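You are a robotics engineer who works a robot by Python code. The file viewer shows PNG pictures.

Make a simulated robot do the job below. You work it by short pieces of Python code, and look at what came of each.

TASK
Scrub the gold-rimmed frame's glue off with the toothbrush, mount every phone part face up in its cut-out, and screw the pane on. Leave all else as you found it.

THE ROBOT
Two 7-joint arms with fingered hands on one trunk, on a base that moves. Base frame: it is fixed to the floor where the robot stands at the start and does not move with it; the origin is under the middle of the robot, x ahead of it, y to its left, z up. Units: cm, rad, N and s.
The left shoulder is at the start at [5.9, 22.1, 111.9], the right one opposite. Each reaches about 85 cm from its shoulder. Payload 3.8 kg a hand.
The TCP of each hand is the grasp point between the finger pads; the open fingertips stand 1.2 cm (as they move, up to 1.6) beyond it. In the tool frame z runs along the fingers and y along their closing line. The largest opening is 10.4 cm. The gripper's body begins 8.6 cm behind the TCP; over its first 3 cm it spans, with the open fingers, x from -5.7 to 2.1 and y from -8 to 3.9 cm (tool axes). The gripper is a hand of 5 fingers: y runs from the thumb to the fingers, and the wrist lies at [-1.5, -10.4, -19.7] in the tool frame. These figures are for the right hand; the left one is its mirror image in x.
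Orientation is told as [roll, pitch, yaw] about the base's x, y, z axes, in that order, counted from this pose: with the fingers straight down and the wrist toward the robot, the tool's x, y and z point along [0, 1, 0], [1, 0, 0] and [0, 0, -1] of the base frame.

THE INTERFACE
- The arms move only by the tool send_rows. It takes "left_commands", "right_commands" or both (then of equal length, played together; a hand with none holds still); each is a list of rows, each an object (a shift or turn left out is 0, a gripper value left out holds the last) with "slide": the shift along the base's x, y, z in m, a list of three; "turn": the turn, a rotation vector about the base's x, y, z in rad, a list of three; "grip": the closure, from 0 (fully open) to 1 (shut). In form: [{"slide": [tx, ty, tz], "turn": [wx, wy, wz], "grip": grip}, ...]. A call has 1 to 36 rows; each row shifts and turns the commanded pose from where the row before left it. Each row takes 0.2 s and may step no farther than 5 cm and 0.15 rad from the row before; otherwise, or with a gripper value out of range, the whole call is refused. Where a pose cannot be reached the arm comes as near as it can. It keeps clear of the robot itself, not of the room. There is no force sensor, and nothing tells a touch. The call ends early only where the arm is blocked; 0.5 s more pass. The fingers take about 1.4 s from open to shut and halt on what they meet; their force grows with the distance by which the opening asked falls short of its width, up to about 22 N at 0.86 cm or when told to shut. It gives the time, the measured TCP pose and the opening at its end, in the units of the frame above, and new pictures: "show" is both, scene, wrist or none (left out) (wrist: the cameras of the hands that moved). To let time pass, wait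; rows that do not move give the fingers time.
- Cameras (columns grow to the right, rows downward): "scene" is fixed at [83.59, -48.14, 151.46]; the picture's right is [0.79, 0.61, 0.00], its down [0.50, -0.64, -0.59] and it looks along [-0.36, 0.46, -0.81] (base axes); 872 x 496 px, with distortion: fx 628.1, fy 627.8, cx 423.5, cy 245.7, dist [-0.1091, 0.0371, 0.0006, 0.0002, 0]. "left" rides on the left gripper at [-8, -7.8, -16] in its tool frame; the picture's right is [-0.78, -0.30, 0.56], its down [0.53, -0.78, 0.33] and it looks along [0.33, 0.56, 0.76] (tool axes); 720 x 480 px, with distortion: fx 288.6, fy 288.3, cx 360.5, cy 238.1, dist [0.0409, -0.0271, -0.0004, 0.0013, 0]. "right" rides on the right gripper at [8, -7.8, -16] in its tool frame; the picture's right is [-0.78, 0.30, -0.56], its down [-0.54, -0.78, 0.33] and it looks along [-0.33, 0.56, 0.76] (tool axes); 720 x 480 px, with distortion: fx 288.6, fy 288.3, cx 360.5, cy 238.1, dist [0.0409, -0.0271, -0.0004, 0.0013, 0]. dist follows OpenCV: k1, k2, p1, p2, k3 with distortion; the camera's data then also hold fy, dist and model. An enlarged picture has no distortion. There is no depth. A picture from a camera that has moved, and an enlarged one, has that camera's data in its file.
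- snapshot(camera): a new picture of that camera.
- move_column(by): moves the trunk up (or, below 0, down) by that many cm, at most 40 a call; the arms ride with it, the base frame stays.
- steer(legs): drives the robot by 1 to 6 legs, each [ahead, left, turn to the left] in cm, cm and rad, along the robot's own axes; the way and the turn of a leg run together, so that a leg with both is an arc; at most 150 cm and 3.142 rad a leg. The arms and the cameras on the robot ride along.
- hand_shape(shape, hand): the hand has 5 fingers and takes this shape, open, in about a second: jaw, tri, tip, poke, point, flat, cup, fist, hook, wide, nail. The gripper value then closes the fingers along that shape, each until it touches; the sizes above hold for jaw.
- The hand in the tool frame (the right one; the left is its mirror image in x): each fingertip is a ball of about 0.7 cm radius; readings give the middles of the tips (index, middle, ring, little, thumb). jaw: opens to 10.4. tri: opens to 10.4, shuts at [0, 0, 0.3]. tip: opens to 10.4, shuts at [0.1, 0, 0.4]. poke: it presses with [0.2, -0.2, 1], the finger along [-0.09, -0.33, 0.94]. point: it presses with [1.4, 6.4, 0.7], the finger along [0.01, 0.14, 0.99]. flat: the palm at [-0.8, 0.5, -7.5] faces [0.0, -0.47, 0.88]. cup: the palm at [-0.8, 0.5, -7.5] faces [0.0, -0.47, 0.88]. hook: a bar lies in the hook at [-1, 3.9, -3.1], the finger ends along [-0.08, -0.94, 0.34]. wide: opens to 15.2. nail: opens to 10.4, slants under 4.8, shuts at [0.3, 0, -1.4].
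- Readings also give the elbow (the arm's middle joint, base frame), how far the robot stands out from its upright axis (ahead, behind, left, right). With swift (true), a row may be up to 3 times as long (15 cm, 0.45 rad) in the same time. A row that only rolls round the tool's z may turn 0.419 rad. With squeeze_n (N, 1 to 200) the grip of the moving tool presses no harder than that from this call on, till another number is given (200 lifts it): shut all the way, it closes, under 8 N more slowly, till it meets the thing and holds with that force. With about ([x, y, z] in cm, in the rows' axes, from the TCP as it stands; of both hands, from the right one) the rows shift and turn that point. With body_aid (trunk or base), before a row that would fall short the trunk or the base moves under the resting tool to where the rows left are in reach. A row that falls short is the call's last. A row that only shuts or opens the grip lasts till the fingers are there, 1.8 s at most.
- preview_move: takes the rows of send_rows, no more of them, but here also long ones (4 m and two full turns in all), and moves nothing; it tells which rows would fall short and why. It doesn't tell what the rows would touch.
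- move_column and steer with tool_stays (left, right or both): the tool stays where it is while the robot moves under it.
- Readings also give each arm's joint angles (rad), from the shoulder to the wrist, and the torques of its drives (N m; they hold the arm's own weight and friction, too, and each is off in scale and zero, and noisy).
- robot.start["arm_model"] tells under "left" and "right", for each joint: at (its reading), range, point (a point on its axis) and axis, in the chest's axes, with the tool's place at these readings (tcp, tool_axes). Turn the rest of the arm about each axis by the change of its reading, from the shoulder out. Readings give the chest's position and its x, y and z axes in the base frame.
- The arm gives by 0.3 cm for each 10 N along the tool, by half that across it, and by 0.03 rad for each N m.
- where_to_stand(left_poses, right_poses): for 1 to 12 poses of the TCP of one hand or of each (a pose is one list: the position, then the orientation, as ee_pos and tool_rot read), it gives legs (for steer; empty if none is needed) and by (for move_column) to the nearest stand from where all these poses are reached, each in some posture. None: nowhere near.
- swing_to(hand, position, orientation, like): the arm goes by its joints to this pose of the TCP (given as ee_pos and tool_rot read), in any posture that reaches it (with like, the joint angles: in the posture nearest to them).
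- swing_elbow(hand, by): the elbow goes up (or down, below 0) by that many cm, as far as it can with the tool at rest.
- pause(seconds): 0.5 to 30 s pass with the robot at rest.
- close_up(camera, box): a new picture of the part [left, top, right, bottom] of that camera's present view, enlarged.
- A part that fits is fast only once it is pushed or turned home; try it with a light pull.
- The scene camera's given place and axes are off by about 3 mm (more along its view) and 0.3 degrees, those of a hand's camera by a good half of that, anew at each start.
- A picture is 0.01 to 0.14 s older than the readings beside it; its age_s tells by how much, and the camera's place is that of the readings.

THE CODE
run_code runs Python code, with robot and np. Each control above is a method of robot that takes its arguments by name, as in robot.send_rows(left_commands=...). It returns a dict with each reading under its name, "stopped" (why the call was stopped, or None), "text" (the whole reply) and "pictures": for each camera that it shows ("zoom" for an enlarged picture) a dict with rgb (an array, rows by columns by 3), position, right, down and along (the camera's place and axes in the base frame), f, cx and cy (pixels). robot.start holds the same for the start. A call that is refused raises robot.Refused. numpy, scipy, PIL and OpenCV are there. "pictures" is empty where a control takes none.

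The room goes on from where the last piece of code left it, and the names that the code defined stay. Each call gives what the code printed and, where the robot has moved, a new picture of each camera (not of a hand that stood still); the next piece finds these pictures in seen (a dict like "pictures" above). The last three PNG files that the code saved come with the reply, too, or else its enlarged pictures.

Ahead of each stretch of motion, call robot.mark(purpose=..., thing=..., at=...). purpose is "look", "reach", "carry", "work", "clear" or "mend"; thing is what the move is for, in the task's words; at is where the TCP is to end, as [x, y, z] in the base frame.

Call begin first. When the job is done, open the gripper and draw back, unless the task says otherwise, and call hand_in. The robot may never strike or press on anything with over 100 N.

Request:
begin()

```text
The code runs in /workdir/runs/start0.
t: 0.0
left_ee_pos: [56.38, 7.8, 99.96]
left_tool_rot: [0.002, 0.001, 0.0]
left_opening: 10.36
left_shape: jaw
left_fingertips: [[-0.61, 5.93, 0.3], [1.13, 5.89, 0.47], [2.77, 5.97, -0.08], [4.24, 5.66, -1.91], [-0.05, -5.91, 0.21]]
left_joint angles: [1.033, 0.103, -0.447, 1.824, 0.199, -1.969, 0.501]
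left_joint torques: [14.38, -0.29, 3.46, 3.85, -0.22, 0.76, -0.17]
left_elbow: [29.73, 23.62, 94.94]
right_ee_pos: [41.35, -33.88, 101.98]
right_tool_rot: [-0.001, -0.001, 0.0]
right_opening: 10.37
right_shape: jaw
right_fingertips: [[0.6, 5.78, 0.32], [-1.08, 5.89, 0.4], [-2.78, 6.04, -0.03], [-4.23, 5.76, -1.86], [-0.05, -5.92, 0.21]]
right_joint angles: [0.731, 2.121, -0.4, 2.334, 1.695, -0.855, 0.627]
right_joint torques: [5.63, 4.65, 9.02, -1.68, -0.14, 0.95, 0.02]
right_elbow: [0.7, -47.54, 125.6]
trunk travel left (down, up): [-20.0, 25.6]
robot x, y, heading: [0.05, 0.09, 0.003]
stands out: [64.0, 31.6, 29.9, 55.4]
chest position: [2.01, -0.09, 112.59]
chest axes: [[0.9851, 0.0, -0.1721], [0.0, 1.0, 0.0001], [0.1721, -0.0001, 0.9851]]
at 0 s; pictures: scene, right, left
```

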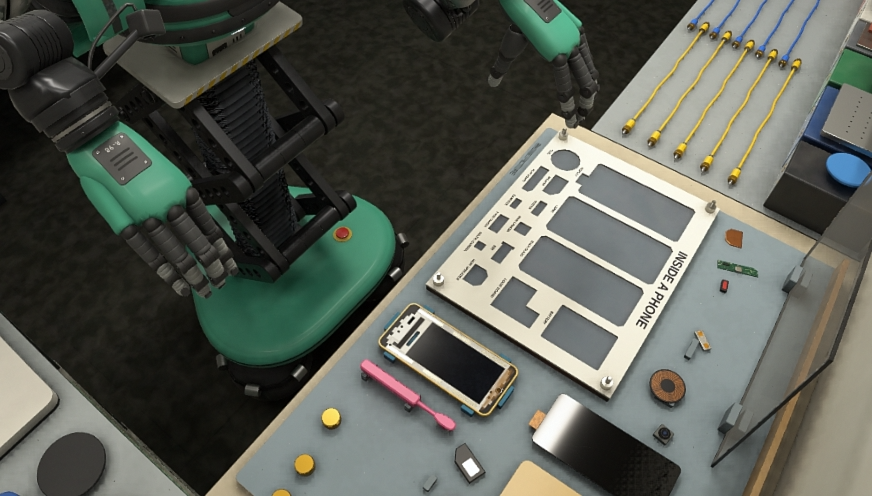

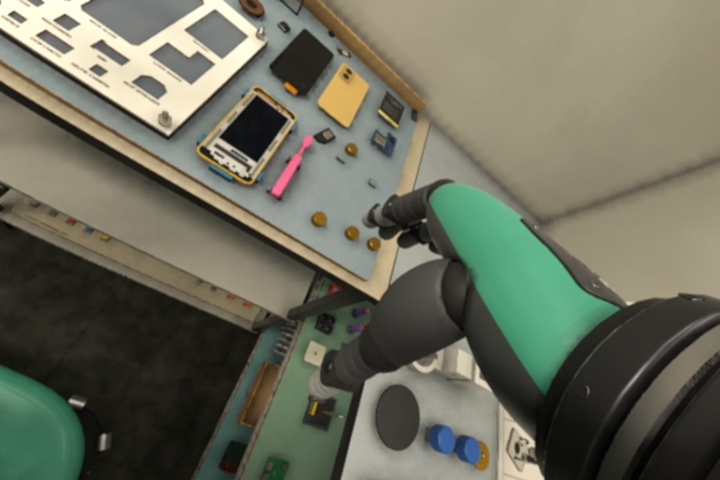

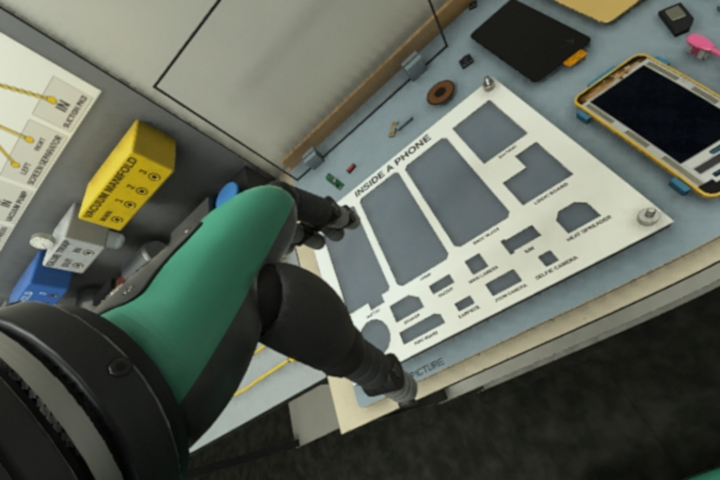

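```python
import json
print(robot.start.keys())
print(robot.start['arm_model'])
from PIL import Image
for c,p in robot.start['pictures'].items():
    print(c,{k:v for k,v in p.items() if k!='rgb'})
r=robot.close_up(camera='scene',box=[420,110,740,410])
print(r['text'])
print({k:(v if k!='rgb' else v.shape) for k,v in r['pictures']['zoom'].items()})
r=robot.close_up(camera='scene',box=[620,200,840,480])
r=robot.close_up(camera='scene',box=[260,290,700,496])
```

```text
dict_keys(['stopped', 'text', 't', 'left_ee_pos', 'left_tool_rot', 'left_opening', 'left_shape', 'left_fingertips', 'left_joint angles', 'left_joint torques', 'left_elbow', 'right_ee_pos', 'right_tool_rot', 'right_opening', 'right_shape', 'right_fingertips', 'right_joint angles', 'right_joint torques', 'right_elbow', 'trunk travel left (down, up)', 'robot x, y, heading', 'stands out', 'chest position', 'chest axes', 'pictures', 'arm_model'])
{'left': {'at': [1.03323, 0.1028, -0.4475, 1.82404, 0.19932, -1.96925, 0.50056], 'range': [[-1.15192, 2.96706], [-0.40143, 2.56563], [-2.56563, 2.56563], [0.03491, 2.51327], [-2.86234, 2.86234], [-2.00713, 2.00713], [-3.00197, 3.00197]], 'point': [[3.97, 15.22, 0.02], [3.97, 22.12, 0.02], [11.46, 23.02, -4.44], [30.4, 23.84, -12.63], [36.05, 19.17, -4.55], [42.06, 9.31, 14.53], [46.08, 9.31, 10.77]], 'axis': [[0.0, -1.0, 0.0001], [0.5119, 0.0001, 0.8591], [-0.8545, -0.1025, 0.5092], [-0.1421, -0.8968, -0.419], [-0.2696, 0.4424, -0.8553], [-0.3278, -0.8773, -0.3504], [-0.7299, -0.0002, 0.6835]], 'slides': [False, False, False, False, False, False, False], 'tcp': [55.74, 7.81, -3.11], 'tool_axes': [[-0.0002, 1.0, 0.0001], [0.9852, 0.0002, 0.1716], [0.1716, 0.0001, -0.9852]]}, 'right': {'at': [0.73112, 2.12075, -0.39933, 2.33333, 1.69437, -0.85434, 0.6257], 'range': [[-1.15192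, 2.96706], [-0.40143, 2.56563], [-2.56563, 2.56563], [0.03491, 2.51327], [-2.86234, 2.86234], [-2.00713, 2.00713], [-3.00197, 3.00197]], 'point': [[3.97, -15.2, 0.02], [3.97, -22.1, 0.02], [0.91, -29.57, 3.43], [-3.54, -47.6, 12.48], [6.98, -45.2, 14.04], [26.99, -35.34, 13.99], [31.0, -35.34, 10.23]], 'axis': [[0.0, -1.0, 0.0001], [-0.7443, 0.0, -0.6679], [-0.3491, -0.8525, 0.3891], [-0.2352, 0.4816, 0.8442], [0.8971, 0.4419, -0.0022], [0.4003, -0.8104, 0.4278], [0.7303, 0.0001, -0.6831]], 'slides': [False, False, False, False, False, False, False], 'tcp': [40.67, -33.84, -3.64], 'tool_axes': [[-0.0002, 1.0, -0.0001], [0.9851, 0.0003, 0.1722], [0.1722, -0.0001, -0.9851]]}}
scene {'position': array([ 83.59, -48.14, 151.46]), 'right': array([0.7899, 0.6132, 0.    ]), 'down': array([ 0.4971, -0.6403, -0.5856]), 'along': array([-0.3591,  0.4626, -0.8106]), 'f': 628.1, 'cx': 423.5, 'cy': 245.7, 'fy': 627.8, 'dist': array([-0.1091,  0.0371,  0.0006,  0.0002,  0.    ]), 'model': 'radial', 'age_s': 0.115}
right {'position': array([ 33.72, -25.73, 117.99]), 'right': array([ 0.2958, -0.7763,  0.5568]), 'down': array([-0.7775, -0.5342, -0.3316]), 'along': array([ 0.5548, -0.3348, -0.7616]), 'f': 288.6, 'cx': 360.5, 'cy': 238.1, 'fy': 288.3, 'dist': array([ 0.0409, -0.0271, -0.0004,  0.0013,  0.    ]), 'model': 'radial', 'age_s': 0.049}
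left {'position': array([ 4.8770e+01, -1.1000e-01,  1.1601e+02]), 'right': array([-0.2958, -0.7766, -0.5562]), 'down': array([-0.7767,  0.5345, -0.3332]), 'along': array([ 0.556 ,  0.3335, -0.7614]), 'f': 288.6, 'cx': 360.5, 'cy': 238.1, 'fy': 288.3, 'dist': array([ 0.0409, -0.0271, -0.0004,  0.0013,  0.    ]), 'model': 'radial', 'age_s': 0.032}
1.61 times; it has an f, cx and cy of its own
{'position': array([ 83.59, -48.14, 151.46]), 'right': array([0.7899, 0.6132, 0.    ]), 'down': array([ 0.4971, -0.6403, -0.5856]), 'along': array([-0.3591,  0.4626, -0.8106]), 'f': 1013.1, 'cx': 174.9, 'cy': 226.2, 'age_s': 0.115, 'rgb': (500, 872, 3)}
at 0 s; pictures: 002_zoom.png, 003_zoom.png, 004_zoom.png
```

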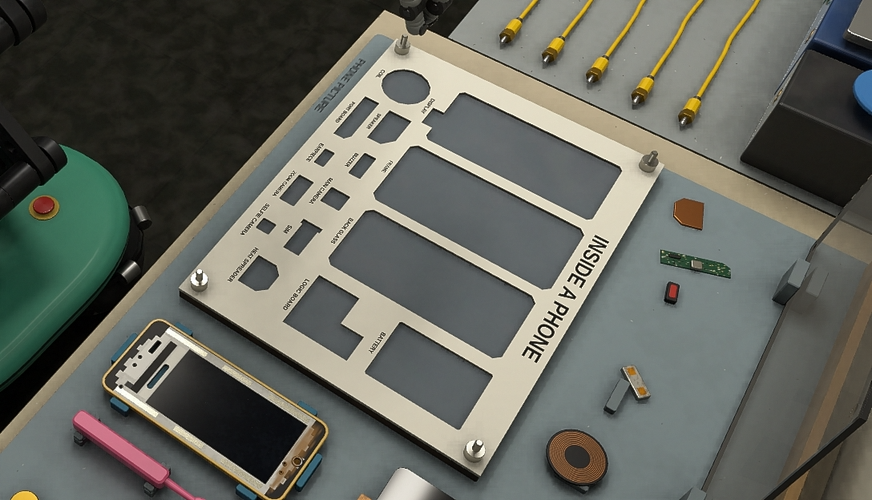

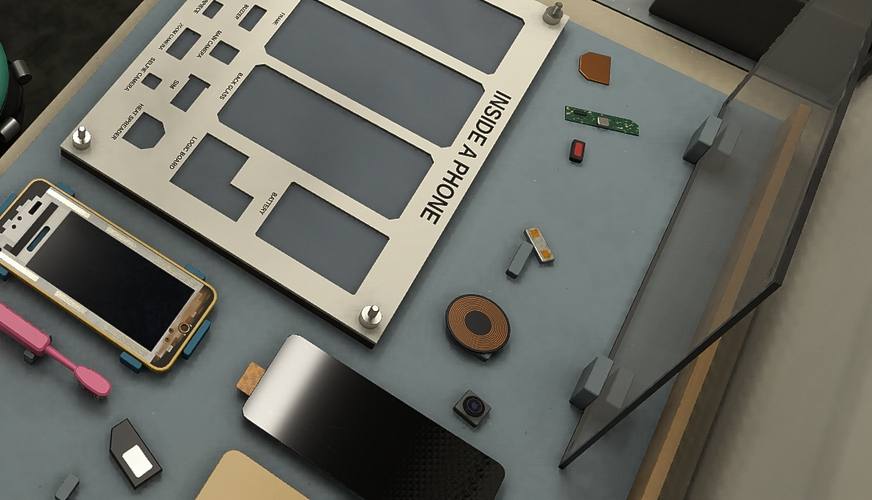

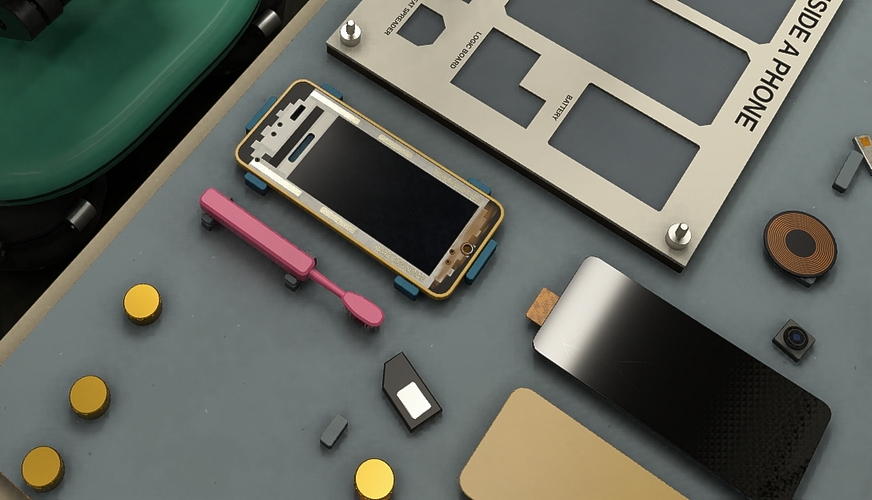

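```python
r=robot.close_up(camera='right',box=[250,0,450,140])
r=robot.close_up(camera='right',box=[270,110,450,280])
r=robot.close_up(camera='left',box=[300,80,680,400])
```

```text
at 0 s; pictures: 005_zoom.png, 006_zoom.png, 007_zoom.png
```

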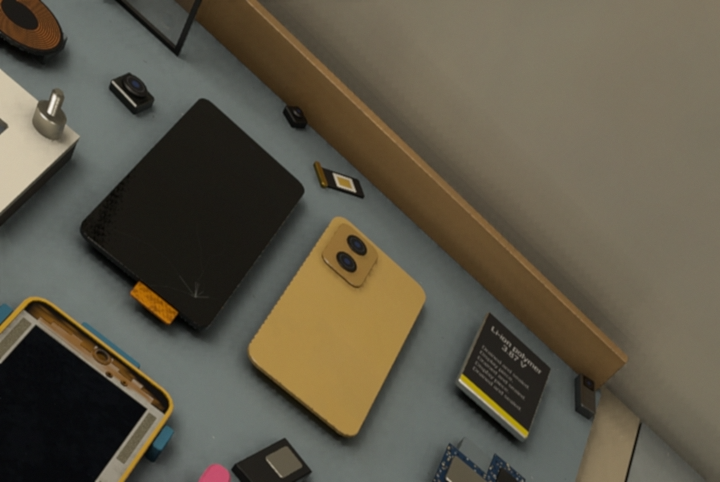

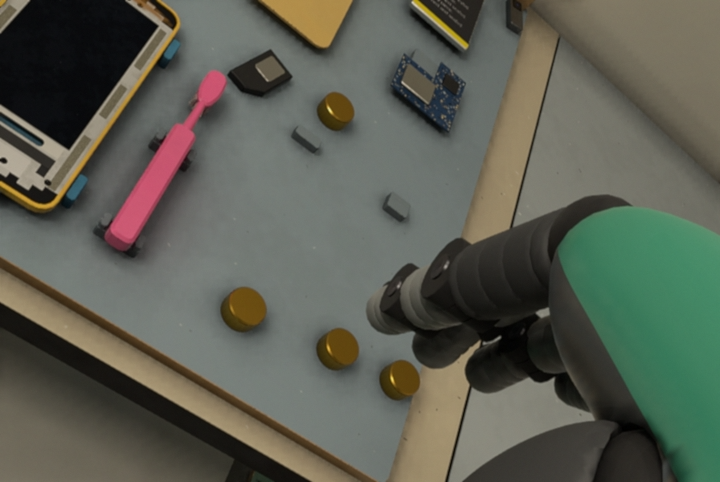

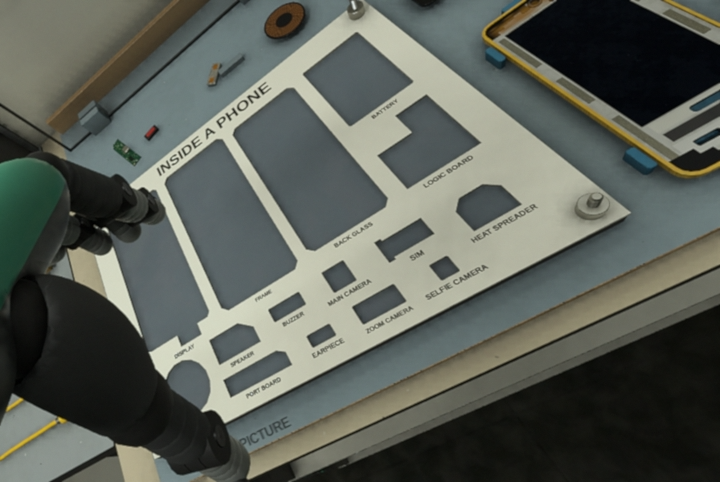

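```python
import cv2, pickle
from PIL import Image, ImageDraw
from scipy.spatial.transform import Rotation as Rot
def camR(p): return np.array([p['right'],p['down'],p['along']],float)
def proj(p,X):
    X=np.atleast_2d(np.array(X,float)); c=(X-p['position'])@camR(p).T
    x=c[:,0]/c[:,2]; y=c[:,1]/c[:,2]
    if p.get('dist') is not None:
        k1,k2,p1,p2,k3=p['dist']; r2=x*x+y*y; rad=1+k1*r2+k2*r2**2+k3*r2**3
        x,y=x*rad+2*p1*x*y+p2*(r2+2*x*x), y*rad+p1*(r2+2*y*y)+2*p2*x*y
    return np.stack([p['cx']+p['f']*x,p['cy']+p.get('fy',p['f'])*y],1)
def ray(p,uv):
    uv=np.atleast_2d(np.array(uv,float))
    K=np.array([[p['f'],0,p['cx']],[0,p.get('fy',p['f']),p['cy']],[0,0,1]])
    if p.get('dist') is not None:
        n=cv2.undistortPoints(uv.reshape(-1,1,2),K,np.array(p['dist'],float)).reshape(-1,2)
    else: n=(uv-[p['cx'],p['cy']])/p['f']
    d=np.c_[n,np.ones(len(n))]@camR(p)
    return d/np.linalg.norm(d,axis=1)[:,None]
def onz(p,uv,z):
    d=ray(p,uv); t=(z-p['position'][2])/d[:,2]
    return p['position']+d*t[:,None]
def tri(obs):
    A=np.zeros((3,3));b=np.zeros(3)
    for p,uv in obs:
        d=ray(p,uv)[0];M=np.eye(3)-np.outer(d,d);A+=M;b+=M@p['position']
    X=np.linalg.solve(A,b)
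    return X,[float(np.linalg.norm(np.cross(ray(p,uv)[0],X-p['position']))) for p,uv in obs]
def zoom(cam,box):
    return robot.close_up(camera=cam,box=[int(b) for b in box])['pictures']['zoom']
def save(im,name):
    Image.fromarray(np.ascontiguousarray(im).astype(np.uint8)).save(name)
S0=robot.start['pictures']
Z={}
# tiles at six times
def tiles(cam,x0,y0,x1,y1,w,h):
    out=[]
    for y in np.arange(y0,y1,h*0.8):
        for x in np.arange(x0,x1,w*0.8):
            W,H=(872,496) if cam=='scene' else (720,480)
            xx=min(x,W-w);yy=min(y,H-h)
            out.append(zoom(cam,[xx,yy,xx+w,yy+h]))
    return out
Ts=tiles('scene',230,100,850,490,145,82)
Tr=tiles('right',0,0,440,300,120,80)
Tl=tiles('left',200,0,720,400,120,80)
print(len(Ts),len(Tr),len(Tl),Ts[0]['f'],Tr[0]['f'])
pickle.dump((S0,Ts,Tr,Tl),open('start.pkl','wb'))
a=zoom('scene',[420,250,480,300]);b=zoom('right',[140,95,200,140]);c=zoom('left',[620,190,680,240])
```

```text
36 25 42 3696.9 1286.6
at 0 s; pictures: 111_zoom.png, 112_zoom.png, 113_zoom.png
```

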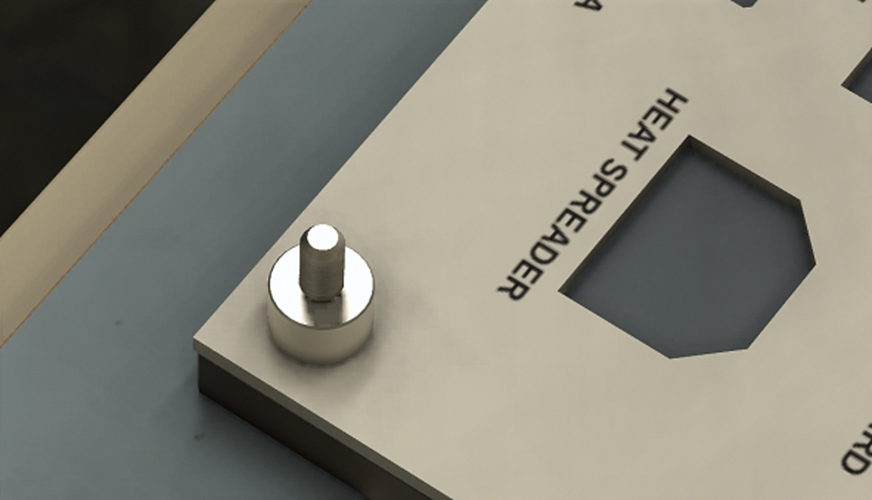

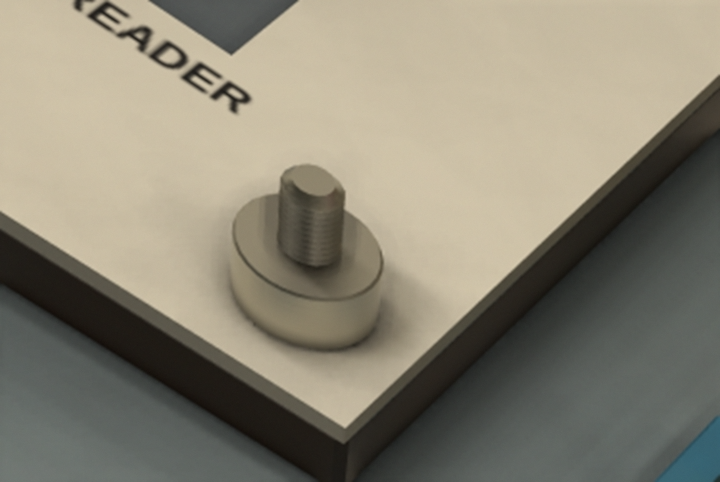

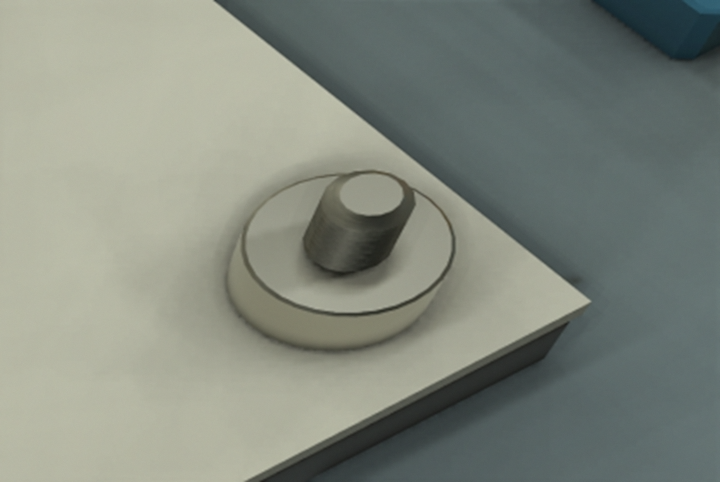

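```python
print('corner',tri([(a,(194,339)),(b,(344,429)),(c,(591,301))]))
print('stud top',tri([(a,(322,237)),(b,(313,181)),(c,(372,194))]))
print('spacer top',tri([(a,(321,285)),(b,(308,246)),(c,(349,243))]))
print('hs corner',tri([(a,(559,291)),(b,(232,54))]))
print('base bottom',tri([(a,(199,392)),(c,(544,358))]))
def ortho(ps,x0,x1,y0,y1,z,s=40):
    # picture: up = +x, left = +y
    W=int((y1-y0)*s);H=int((x1-x0)*s)
    yy=y1-(np.arange(W)+0.5)/s; xx=x1-(np.arange(H)+0.5)/s
    Y,X=np.meshgrid(yy,xx);P=np.stack([X.ravel(),Y.ravel(),np.full(X.size,z)],1)
    out=np.zeros((H,W,3),np.uint8);best=np.full((H,W),-1.0)
    for p in ps:
        uv=proj(p,P).reshape(H,W,2).astype(np.float32);h,w=p['rgb'].shape[:2]
        front=(((P-p['position'])@np.array(p['along']))>0).reshape(H,W)
        m=np.minimum(np.minimum(uv[...,0],w-1-uv[...,0]),np.minimum(uv[...,1],h-1-uv[...,1]))
        m=np.where(front,m,-1)
        if (m>best).any():
            im=cv2.remap(p['rgb'],uv[...,0],uv[...,1],cv2.INTER_CUBIC)
            k=(m>best)&(m>=0);out[k]=im[k];best[k]=m[k]
    return out
def grid(im,x0,x1,y0,y1,s,step=5,lines=False):
    I=Image.fromarray(im);d=ImageDraw.Draw(I)
    for x in np.arange(np.ceil(x0/step)*step,x1,step):
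        v=(x1-x)*s;d.line([(0,v),(I.width if lines else 10,v)],fill=(255,0,0));d.text((12,v-5),'%g'%x,fill=(255,255,0))
    for y in np.arange(np.ceil(y0/step)*step,y1,step):
        u=(y1-y)*s;d.line([(u,0),(u,I.height if lines else 10)],fill=(255,0,0));d.text((u-8,12),'%g'%y,fill=(255,255,0))
    for x in np.arange(np.ceil(x0/step)*step,x1,step):
        for y in np.arange(np.ceil(y0/step)*step,y1,step):
            u=(y1-y)*s;v=(x1-x)*s;d.line([(u-2,v),(u+2,v)],fill=(255,0,0));d.line([(u,v-2),(u,v+2)],fill=(255,0,0))
    return np.array(I)
def showo(ps,x0,x1,y0,y1,z,s,name,step=5):
    save(grid(ortho(ps,x0,x1,y0,y1,z,s),x0,x1,y0,y1,s,step),name)
```

```text
corner (array([ 56.34738448, -13.14013486,  81.97111026]), [0.45150130294049134, 0.3536412193773671, 0.5172245185945514])
stud top (array([ 57.50984948, -11.91032205,  84.00718861]), [0.42678401908638336, 0.35957793510908587, 0.49255362101836614])
spacer top (array([ 57.51693386, -11.912611  ,  82.88693759]), [0.43326926808966404, 0.3685034467229018, 0.5033128242757544])
hs corner (array([60.01057517, -9.18977005, 81.54802172]), [0.19373972540497397, 0.19373972540498235])
base bottom (array([ 56.42729013, -13.27540106,  80.45113763]), [0.4481462793599165, 0.4481462793599305])
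at 0 s; pictures: none, as the robot has not moved
```

```python
showo(Ts,50,105,-55,25,80.7,16,'o_s.png')
showo(Tr,50,105,-60,20,80.7,16,'o_r.png')
showo(Tl,50,105,-55,25,80.7,16,'o_l.png')
```

```text
at 0 s; pictures: o_s.png, o_r.png, o_l.png
```

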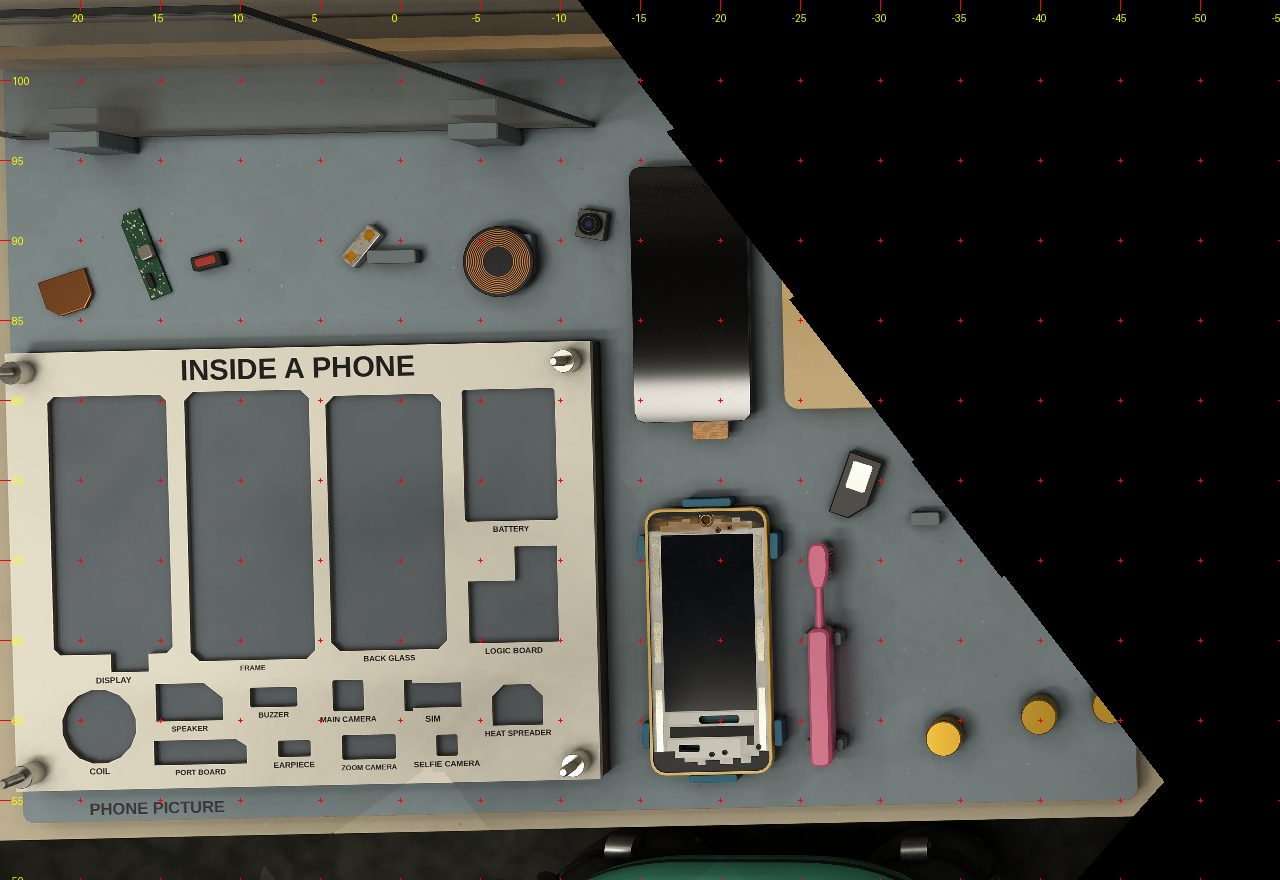

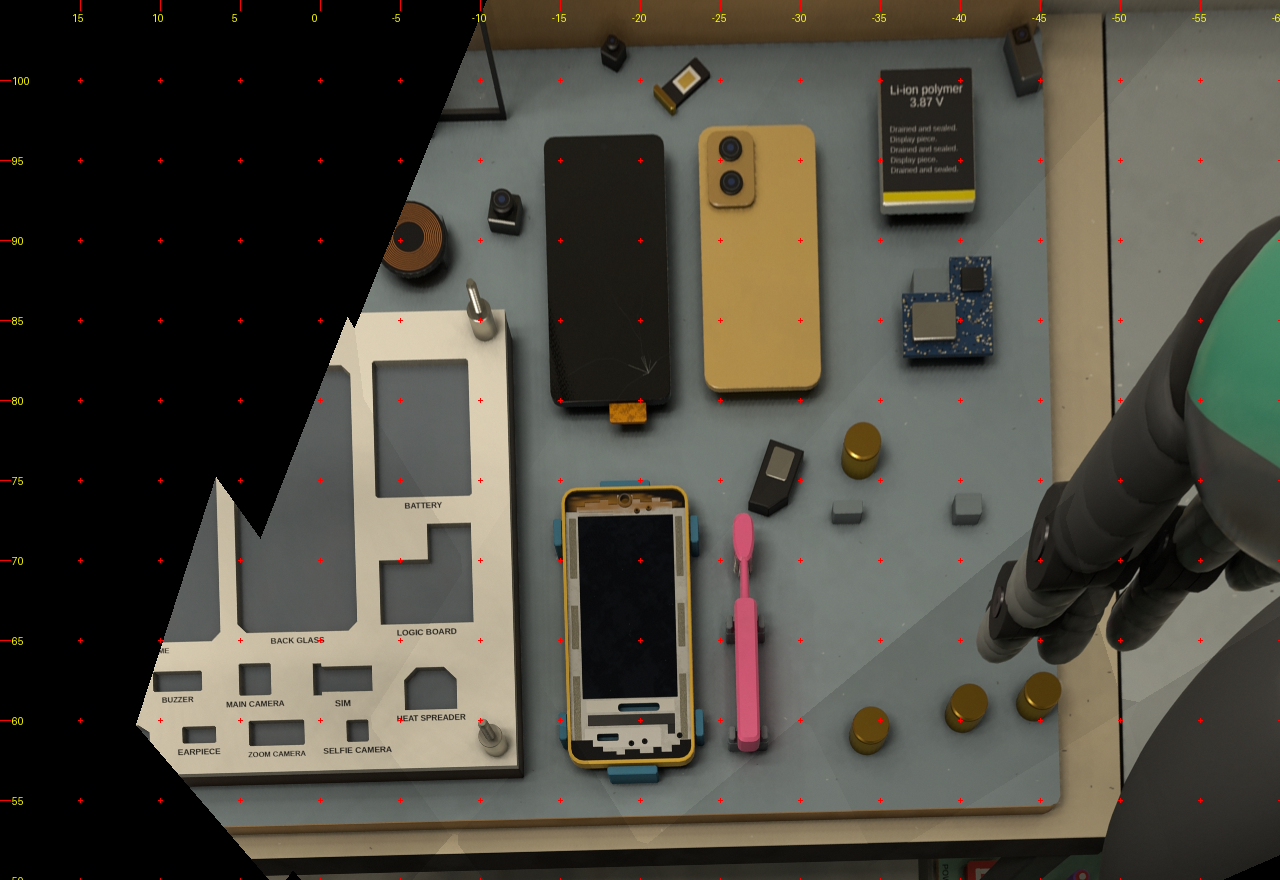

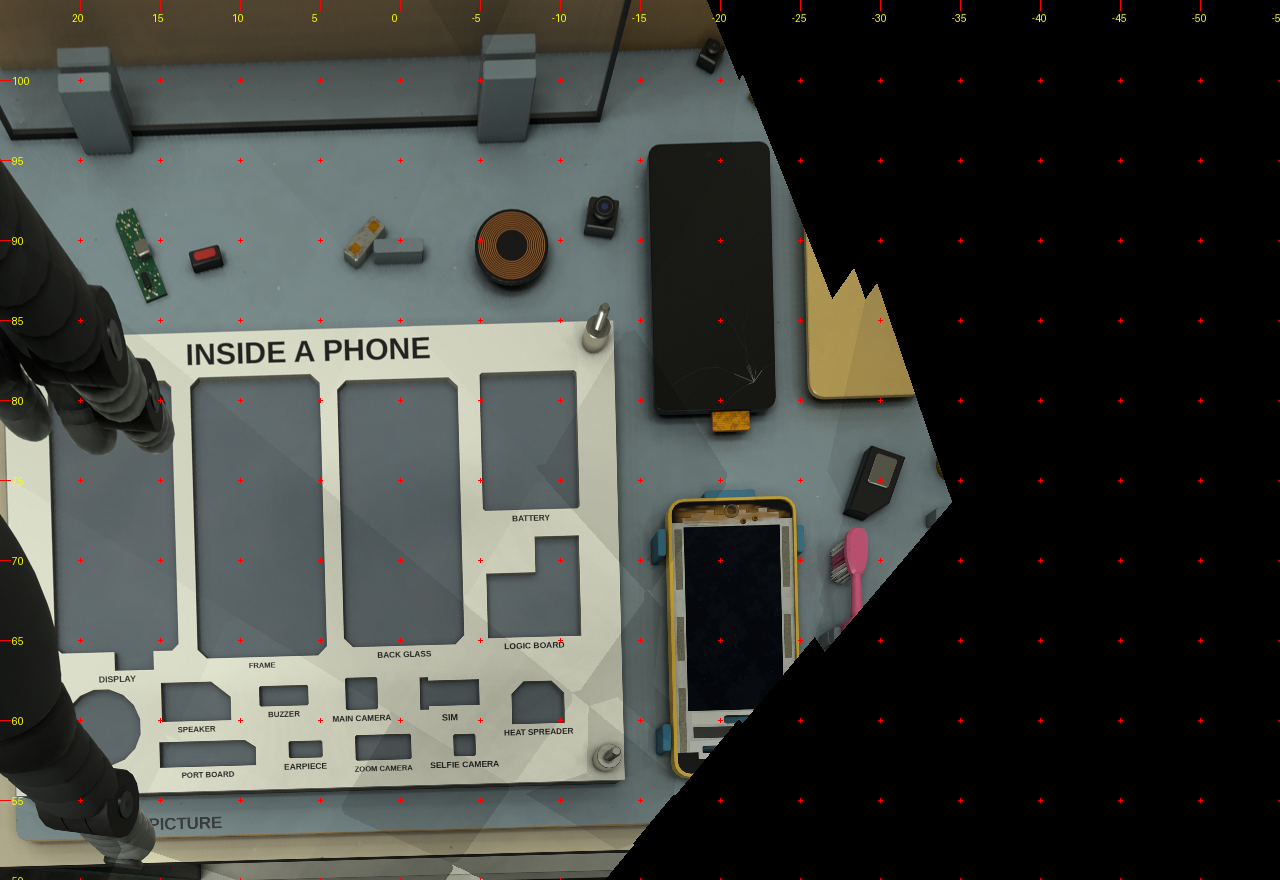

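```python
a=zoom('scene',[355,295,535,440]);b=zoom('scene',[690,170,872,480]);c=zoom('left',[140,0,460,200])
```

```text
at 0 s; pictures: 114_zoom.png, 115_zoom.png, 116_zoom.png
```

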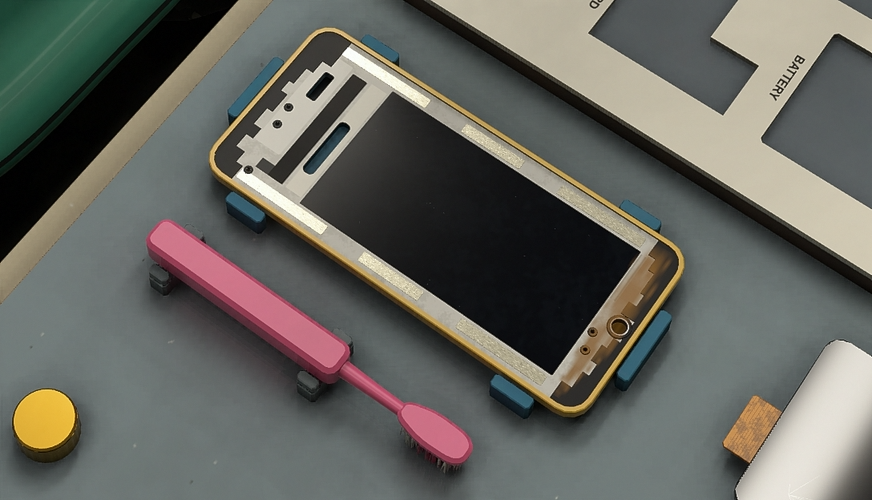

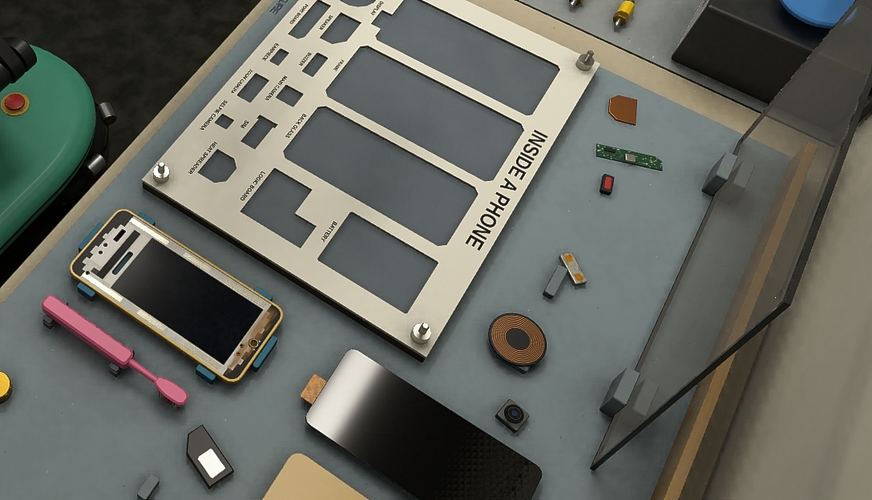

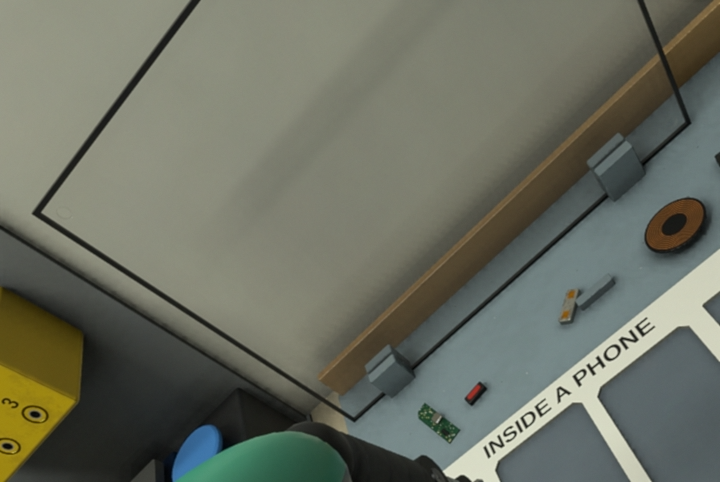

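```python
a=zoom('scene',[690,220,790,300]);b=zoom('scene',[630,320,730,450]);c=zoom('right',[320,20,430,130])
```

```text
at 0 s; pictures: 117_zoom.png, 118_zoom.png, 119_zoom.png
```

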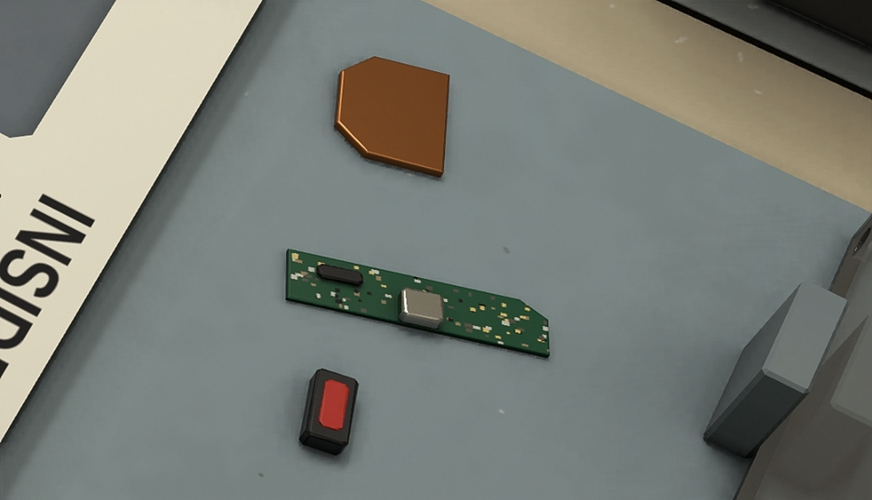

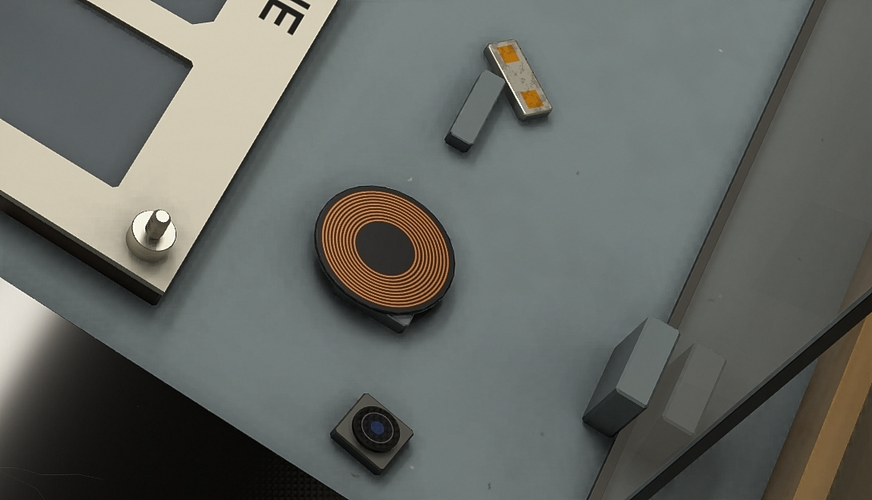

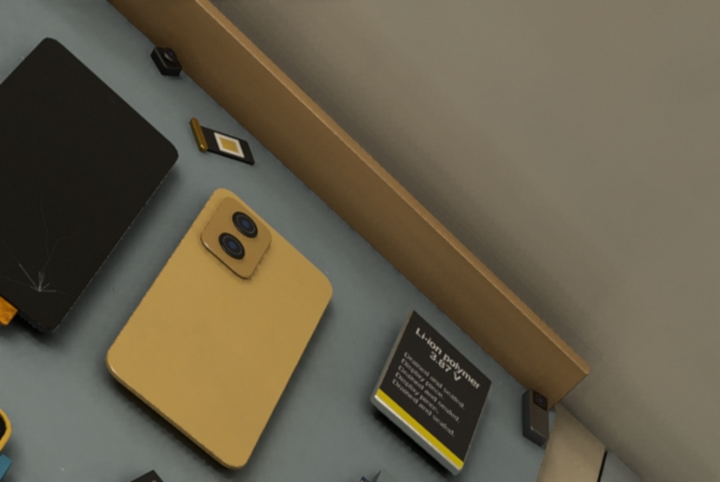

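```python
print([m for m in dir(robot) if not m.startswith('_')])
def wts(L=None,R=None):
    kw={}
    if L: kw['left_poses']=L
    if R: kw['right_poses']=R
    r=robot.where_to_stand(**kw);print(r['text'])
    return r
h=np.pi/2
wts(R=[[62,-27,83,0,0,h],[65,-19,82,0,0,h],[72,9,83,0,0,h]])
wts(R=[[62,-27,83,0,0,h],[65,-19,82,0,0,h],[72,17,83,0,0,h],[87,-19,82,0,0,h],[95,-38,82,0,0,h]])
wts(R=[[100,-44,81,0,0,h],[100,-19,81,0,0,h],[58,1,83,0,0,0],[58,-3,83,0,0,h]])
wts(R=[[100,-44,81,0,0,h],[100,-19,81,0,0,h],[58,1,83,0,0,0],[58,-3,83,0,0,h]],L=[[87,21,81,0,0,-h],[61,-7,83,0,0,-h]])
r=robot.snapshot(camera='right');save(r['pictures']['right']['rgb'],'r.png')
a=zoom('right',[0,120,400,480])
```

```text
['Refused', 'start']
legs: [[15.0, 7.5, 0.0]]
by: -10.0
legs: None
by: None
legs: None
by: None
legs: None
by: None
at 0 s; pictures: scene, r.png
```

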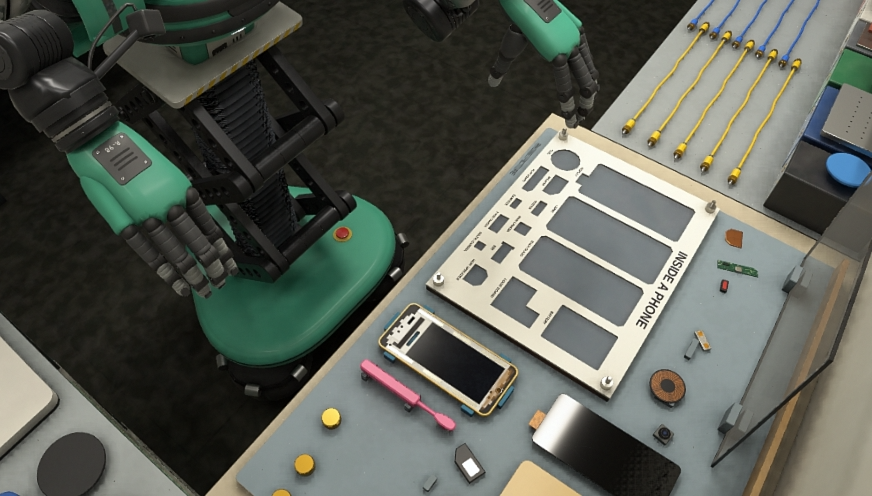

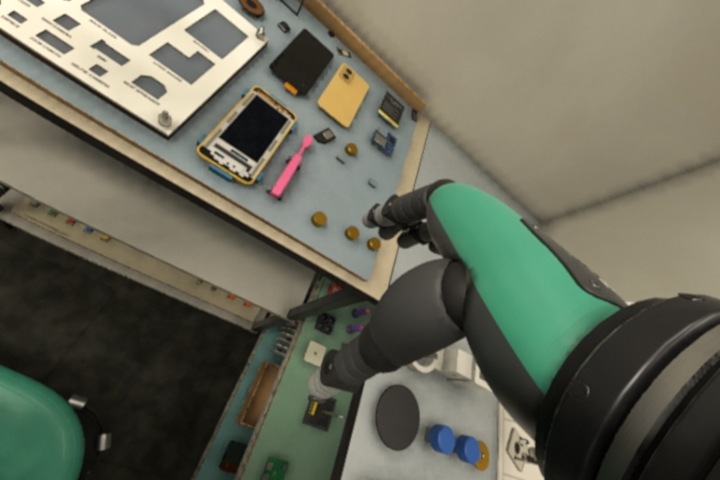

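```python
for P in [[100,-44,81,0,0,0],[100,-44,81,0,0,h],[100,-19,81,0,0,0],[100,-19,81,0,0,h],[95,-38,82,0,0,h],[87,-19,82,0,0,h],[72,17,82,0,0,h]]:
    print(P);wts(R=[P])
a=zoom('right',[0,120,400,480]);b=zoom('left',[280,240,720,480]);c=zoom('scene',[0,0,460,420])
```

```text
[100, -44, 81, 0, 0, 0]
legs: [[15.0, -15.0, 0.0], [0.0, 0.0, 0.524]]
by: -20.0
[100, -44, 81, 0, 0, 1.5707963267948966]
legs: None
by: None
[100, -19, 81, 0, 0, 0]
legs: [[15.0, -7.5, 0.0], [0.0, 0.0, 0.524]]
by: -20.0
[100, -19, 81, 0, 0, 1.5707963267948966]
legs: None
by: None
[95, -38, 82, 0, 0, 1.5707963267948966]
legs: None
by: None
[87, -19, 82, 0, 0, 1.5707963267948966]
legs: [[15.0, -15.0, 0.0], [0.0, 0.0, 0.524]]
by: -20.0
[72, 17, 82, 0, 0, 1.5707963267948966]
legs: [[15.0, 15.0, 0.0]]
by: -10.0
at 0 s; pictures: scene, 134_zoom.png, 135_zoom.png, 136_zoom.png
```

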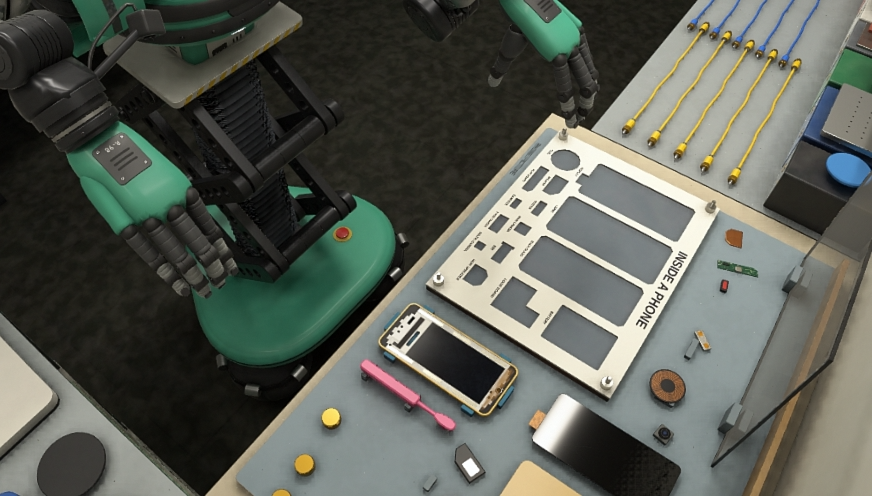

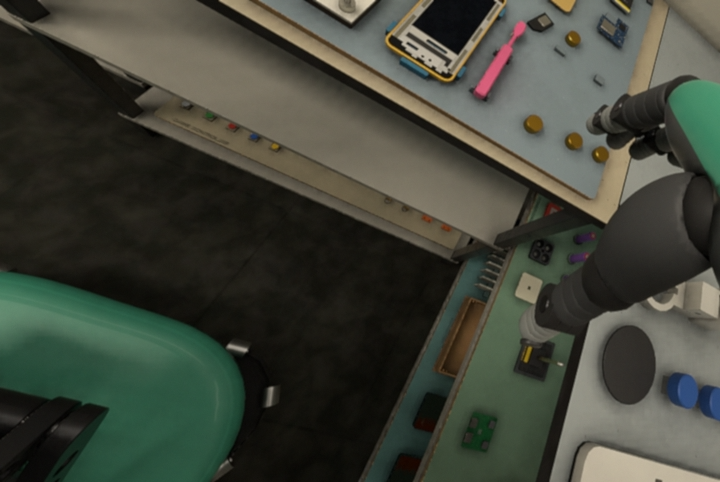

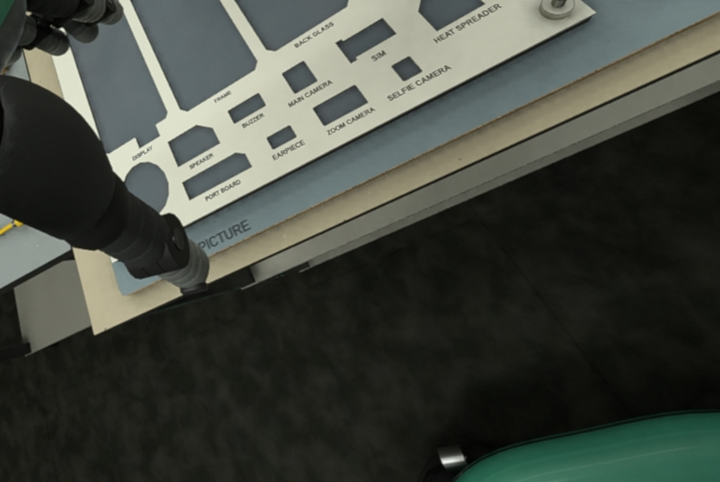

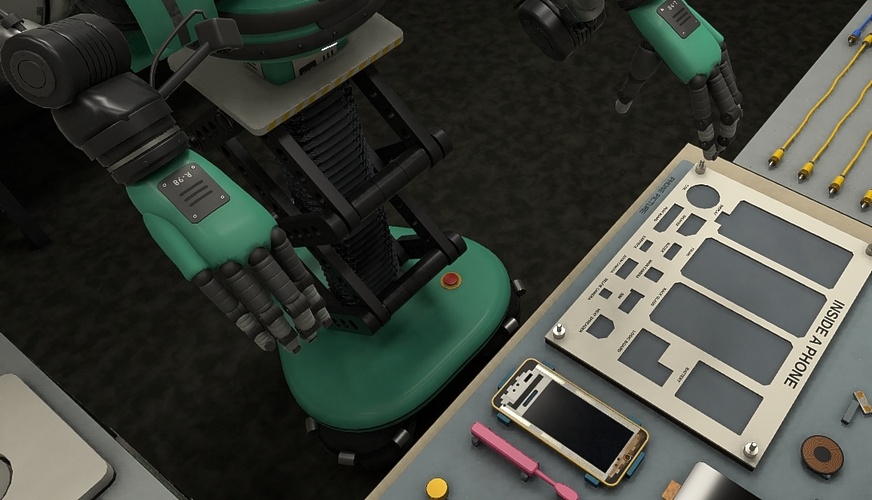

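```python
zb0=81.75
bx=(54,86,-15,26);s=40
Os=ortho(Ts,*bx,zb0,s);Or=ortho(Tr,*bx,zb0,s);Ol=ortho(Tl,*bx,zb0,s)
save(grid(Os,*bx,s),'o_s.png')
def o2w(uv,bx,s,z):
    uv=np.atleast_2d(np.array(uv,float));return np.c_[bx[1]-(uv[:,1]+.5)/s,bx[3]-(uv[:,0]+.5)/s,np.full(len(uv),z)]
def w2o(P,bx,s):
    P=np.atleast_2d(np.array(P,float));return np.c_[(bx[3]-P[:,1])*s-.5,(bx[1]-P[:,0])*s-.5]
# base outline
p=S0['right']
for z in (10,20,30): print(z,onz(p,[[0,365],[40,378],[70,405],[85,440],[78,402],[105,440]],z).round(1).tolist())
p=S0['scene']
for z in (10,20,30): print(z,onz(p,[[395,250],[380,300],[340,335],[290,365],[403,240],[396,273],[300,373]],z).round(1).tolist())
```

```text
10 [[22.2, 2.0, 10.0], [23.0, -6.8, 10.0], [20.0, -15.9, 10.0], [14.5, -23.4, 10.0], [21.1, -17.0, 10.0], [15.7, -27.4, 10.0]]
20 [[23.3, -0.6, 20.0], [24.0, -8.6, 20.0], [21.3, -16.9, 20.0], [16.2, -23.6, 20.0], [22.3, -17.8, 20.0], [17.3, -27.2, 20.0]]
30 [[24.4, -3.2, 30.0], [25.0, -10.3, 30.0], [22.6, -17.8, 30.0], [18.0, -23.8, 30.0], [23.5, -18.7, 30.0], [19.0, -27.1, 30.0]]
10 [[15.6, 26.6, 10.0], [22.7, 11.7, 10.0], [21.3, -2.4, 10.0], [17.2, -16.2, 10.0], [15.2, 30.6, 10.0], [20.6, 20.9, 10.0], [20.6, -16.2, 10.0]]
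20 [[20.4, 21.3, 20.0], [27.0, 7.5, 20.0], [25.7, -5.6, 20.0], [21.9, -18.4, 20.0], [20.0, 25.1, 20.0], [25.1, 16.0, 20.0], [25.1, -18.5, 20.0]]
30 [[25.2, 16.0, 30.0], [31.3, 3.3, 30.0], [30.1, -8.8, 30.0], [26.6, -20.7, 30.0], [24.9, 19.5, 30.0], [29.5, 11.1, 30.0], [29.5, -20.7, 30.0]]
at 0 s; pictures: o_s.png
```

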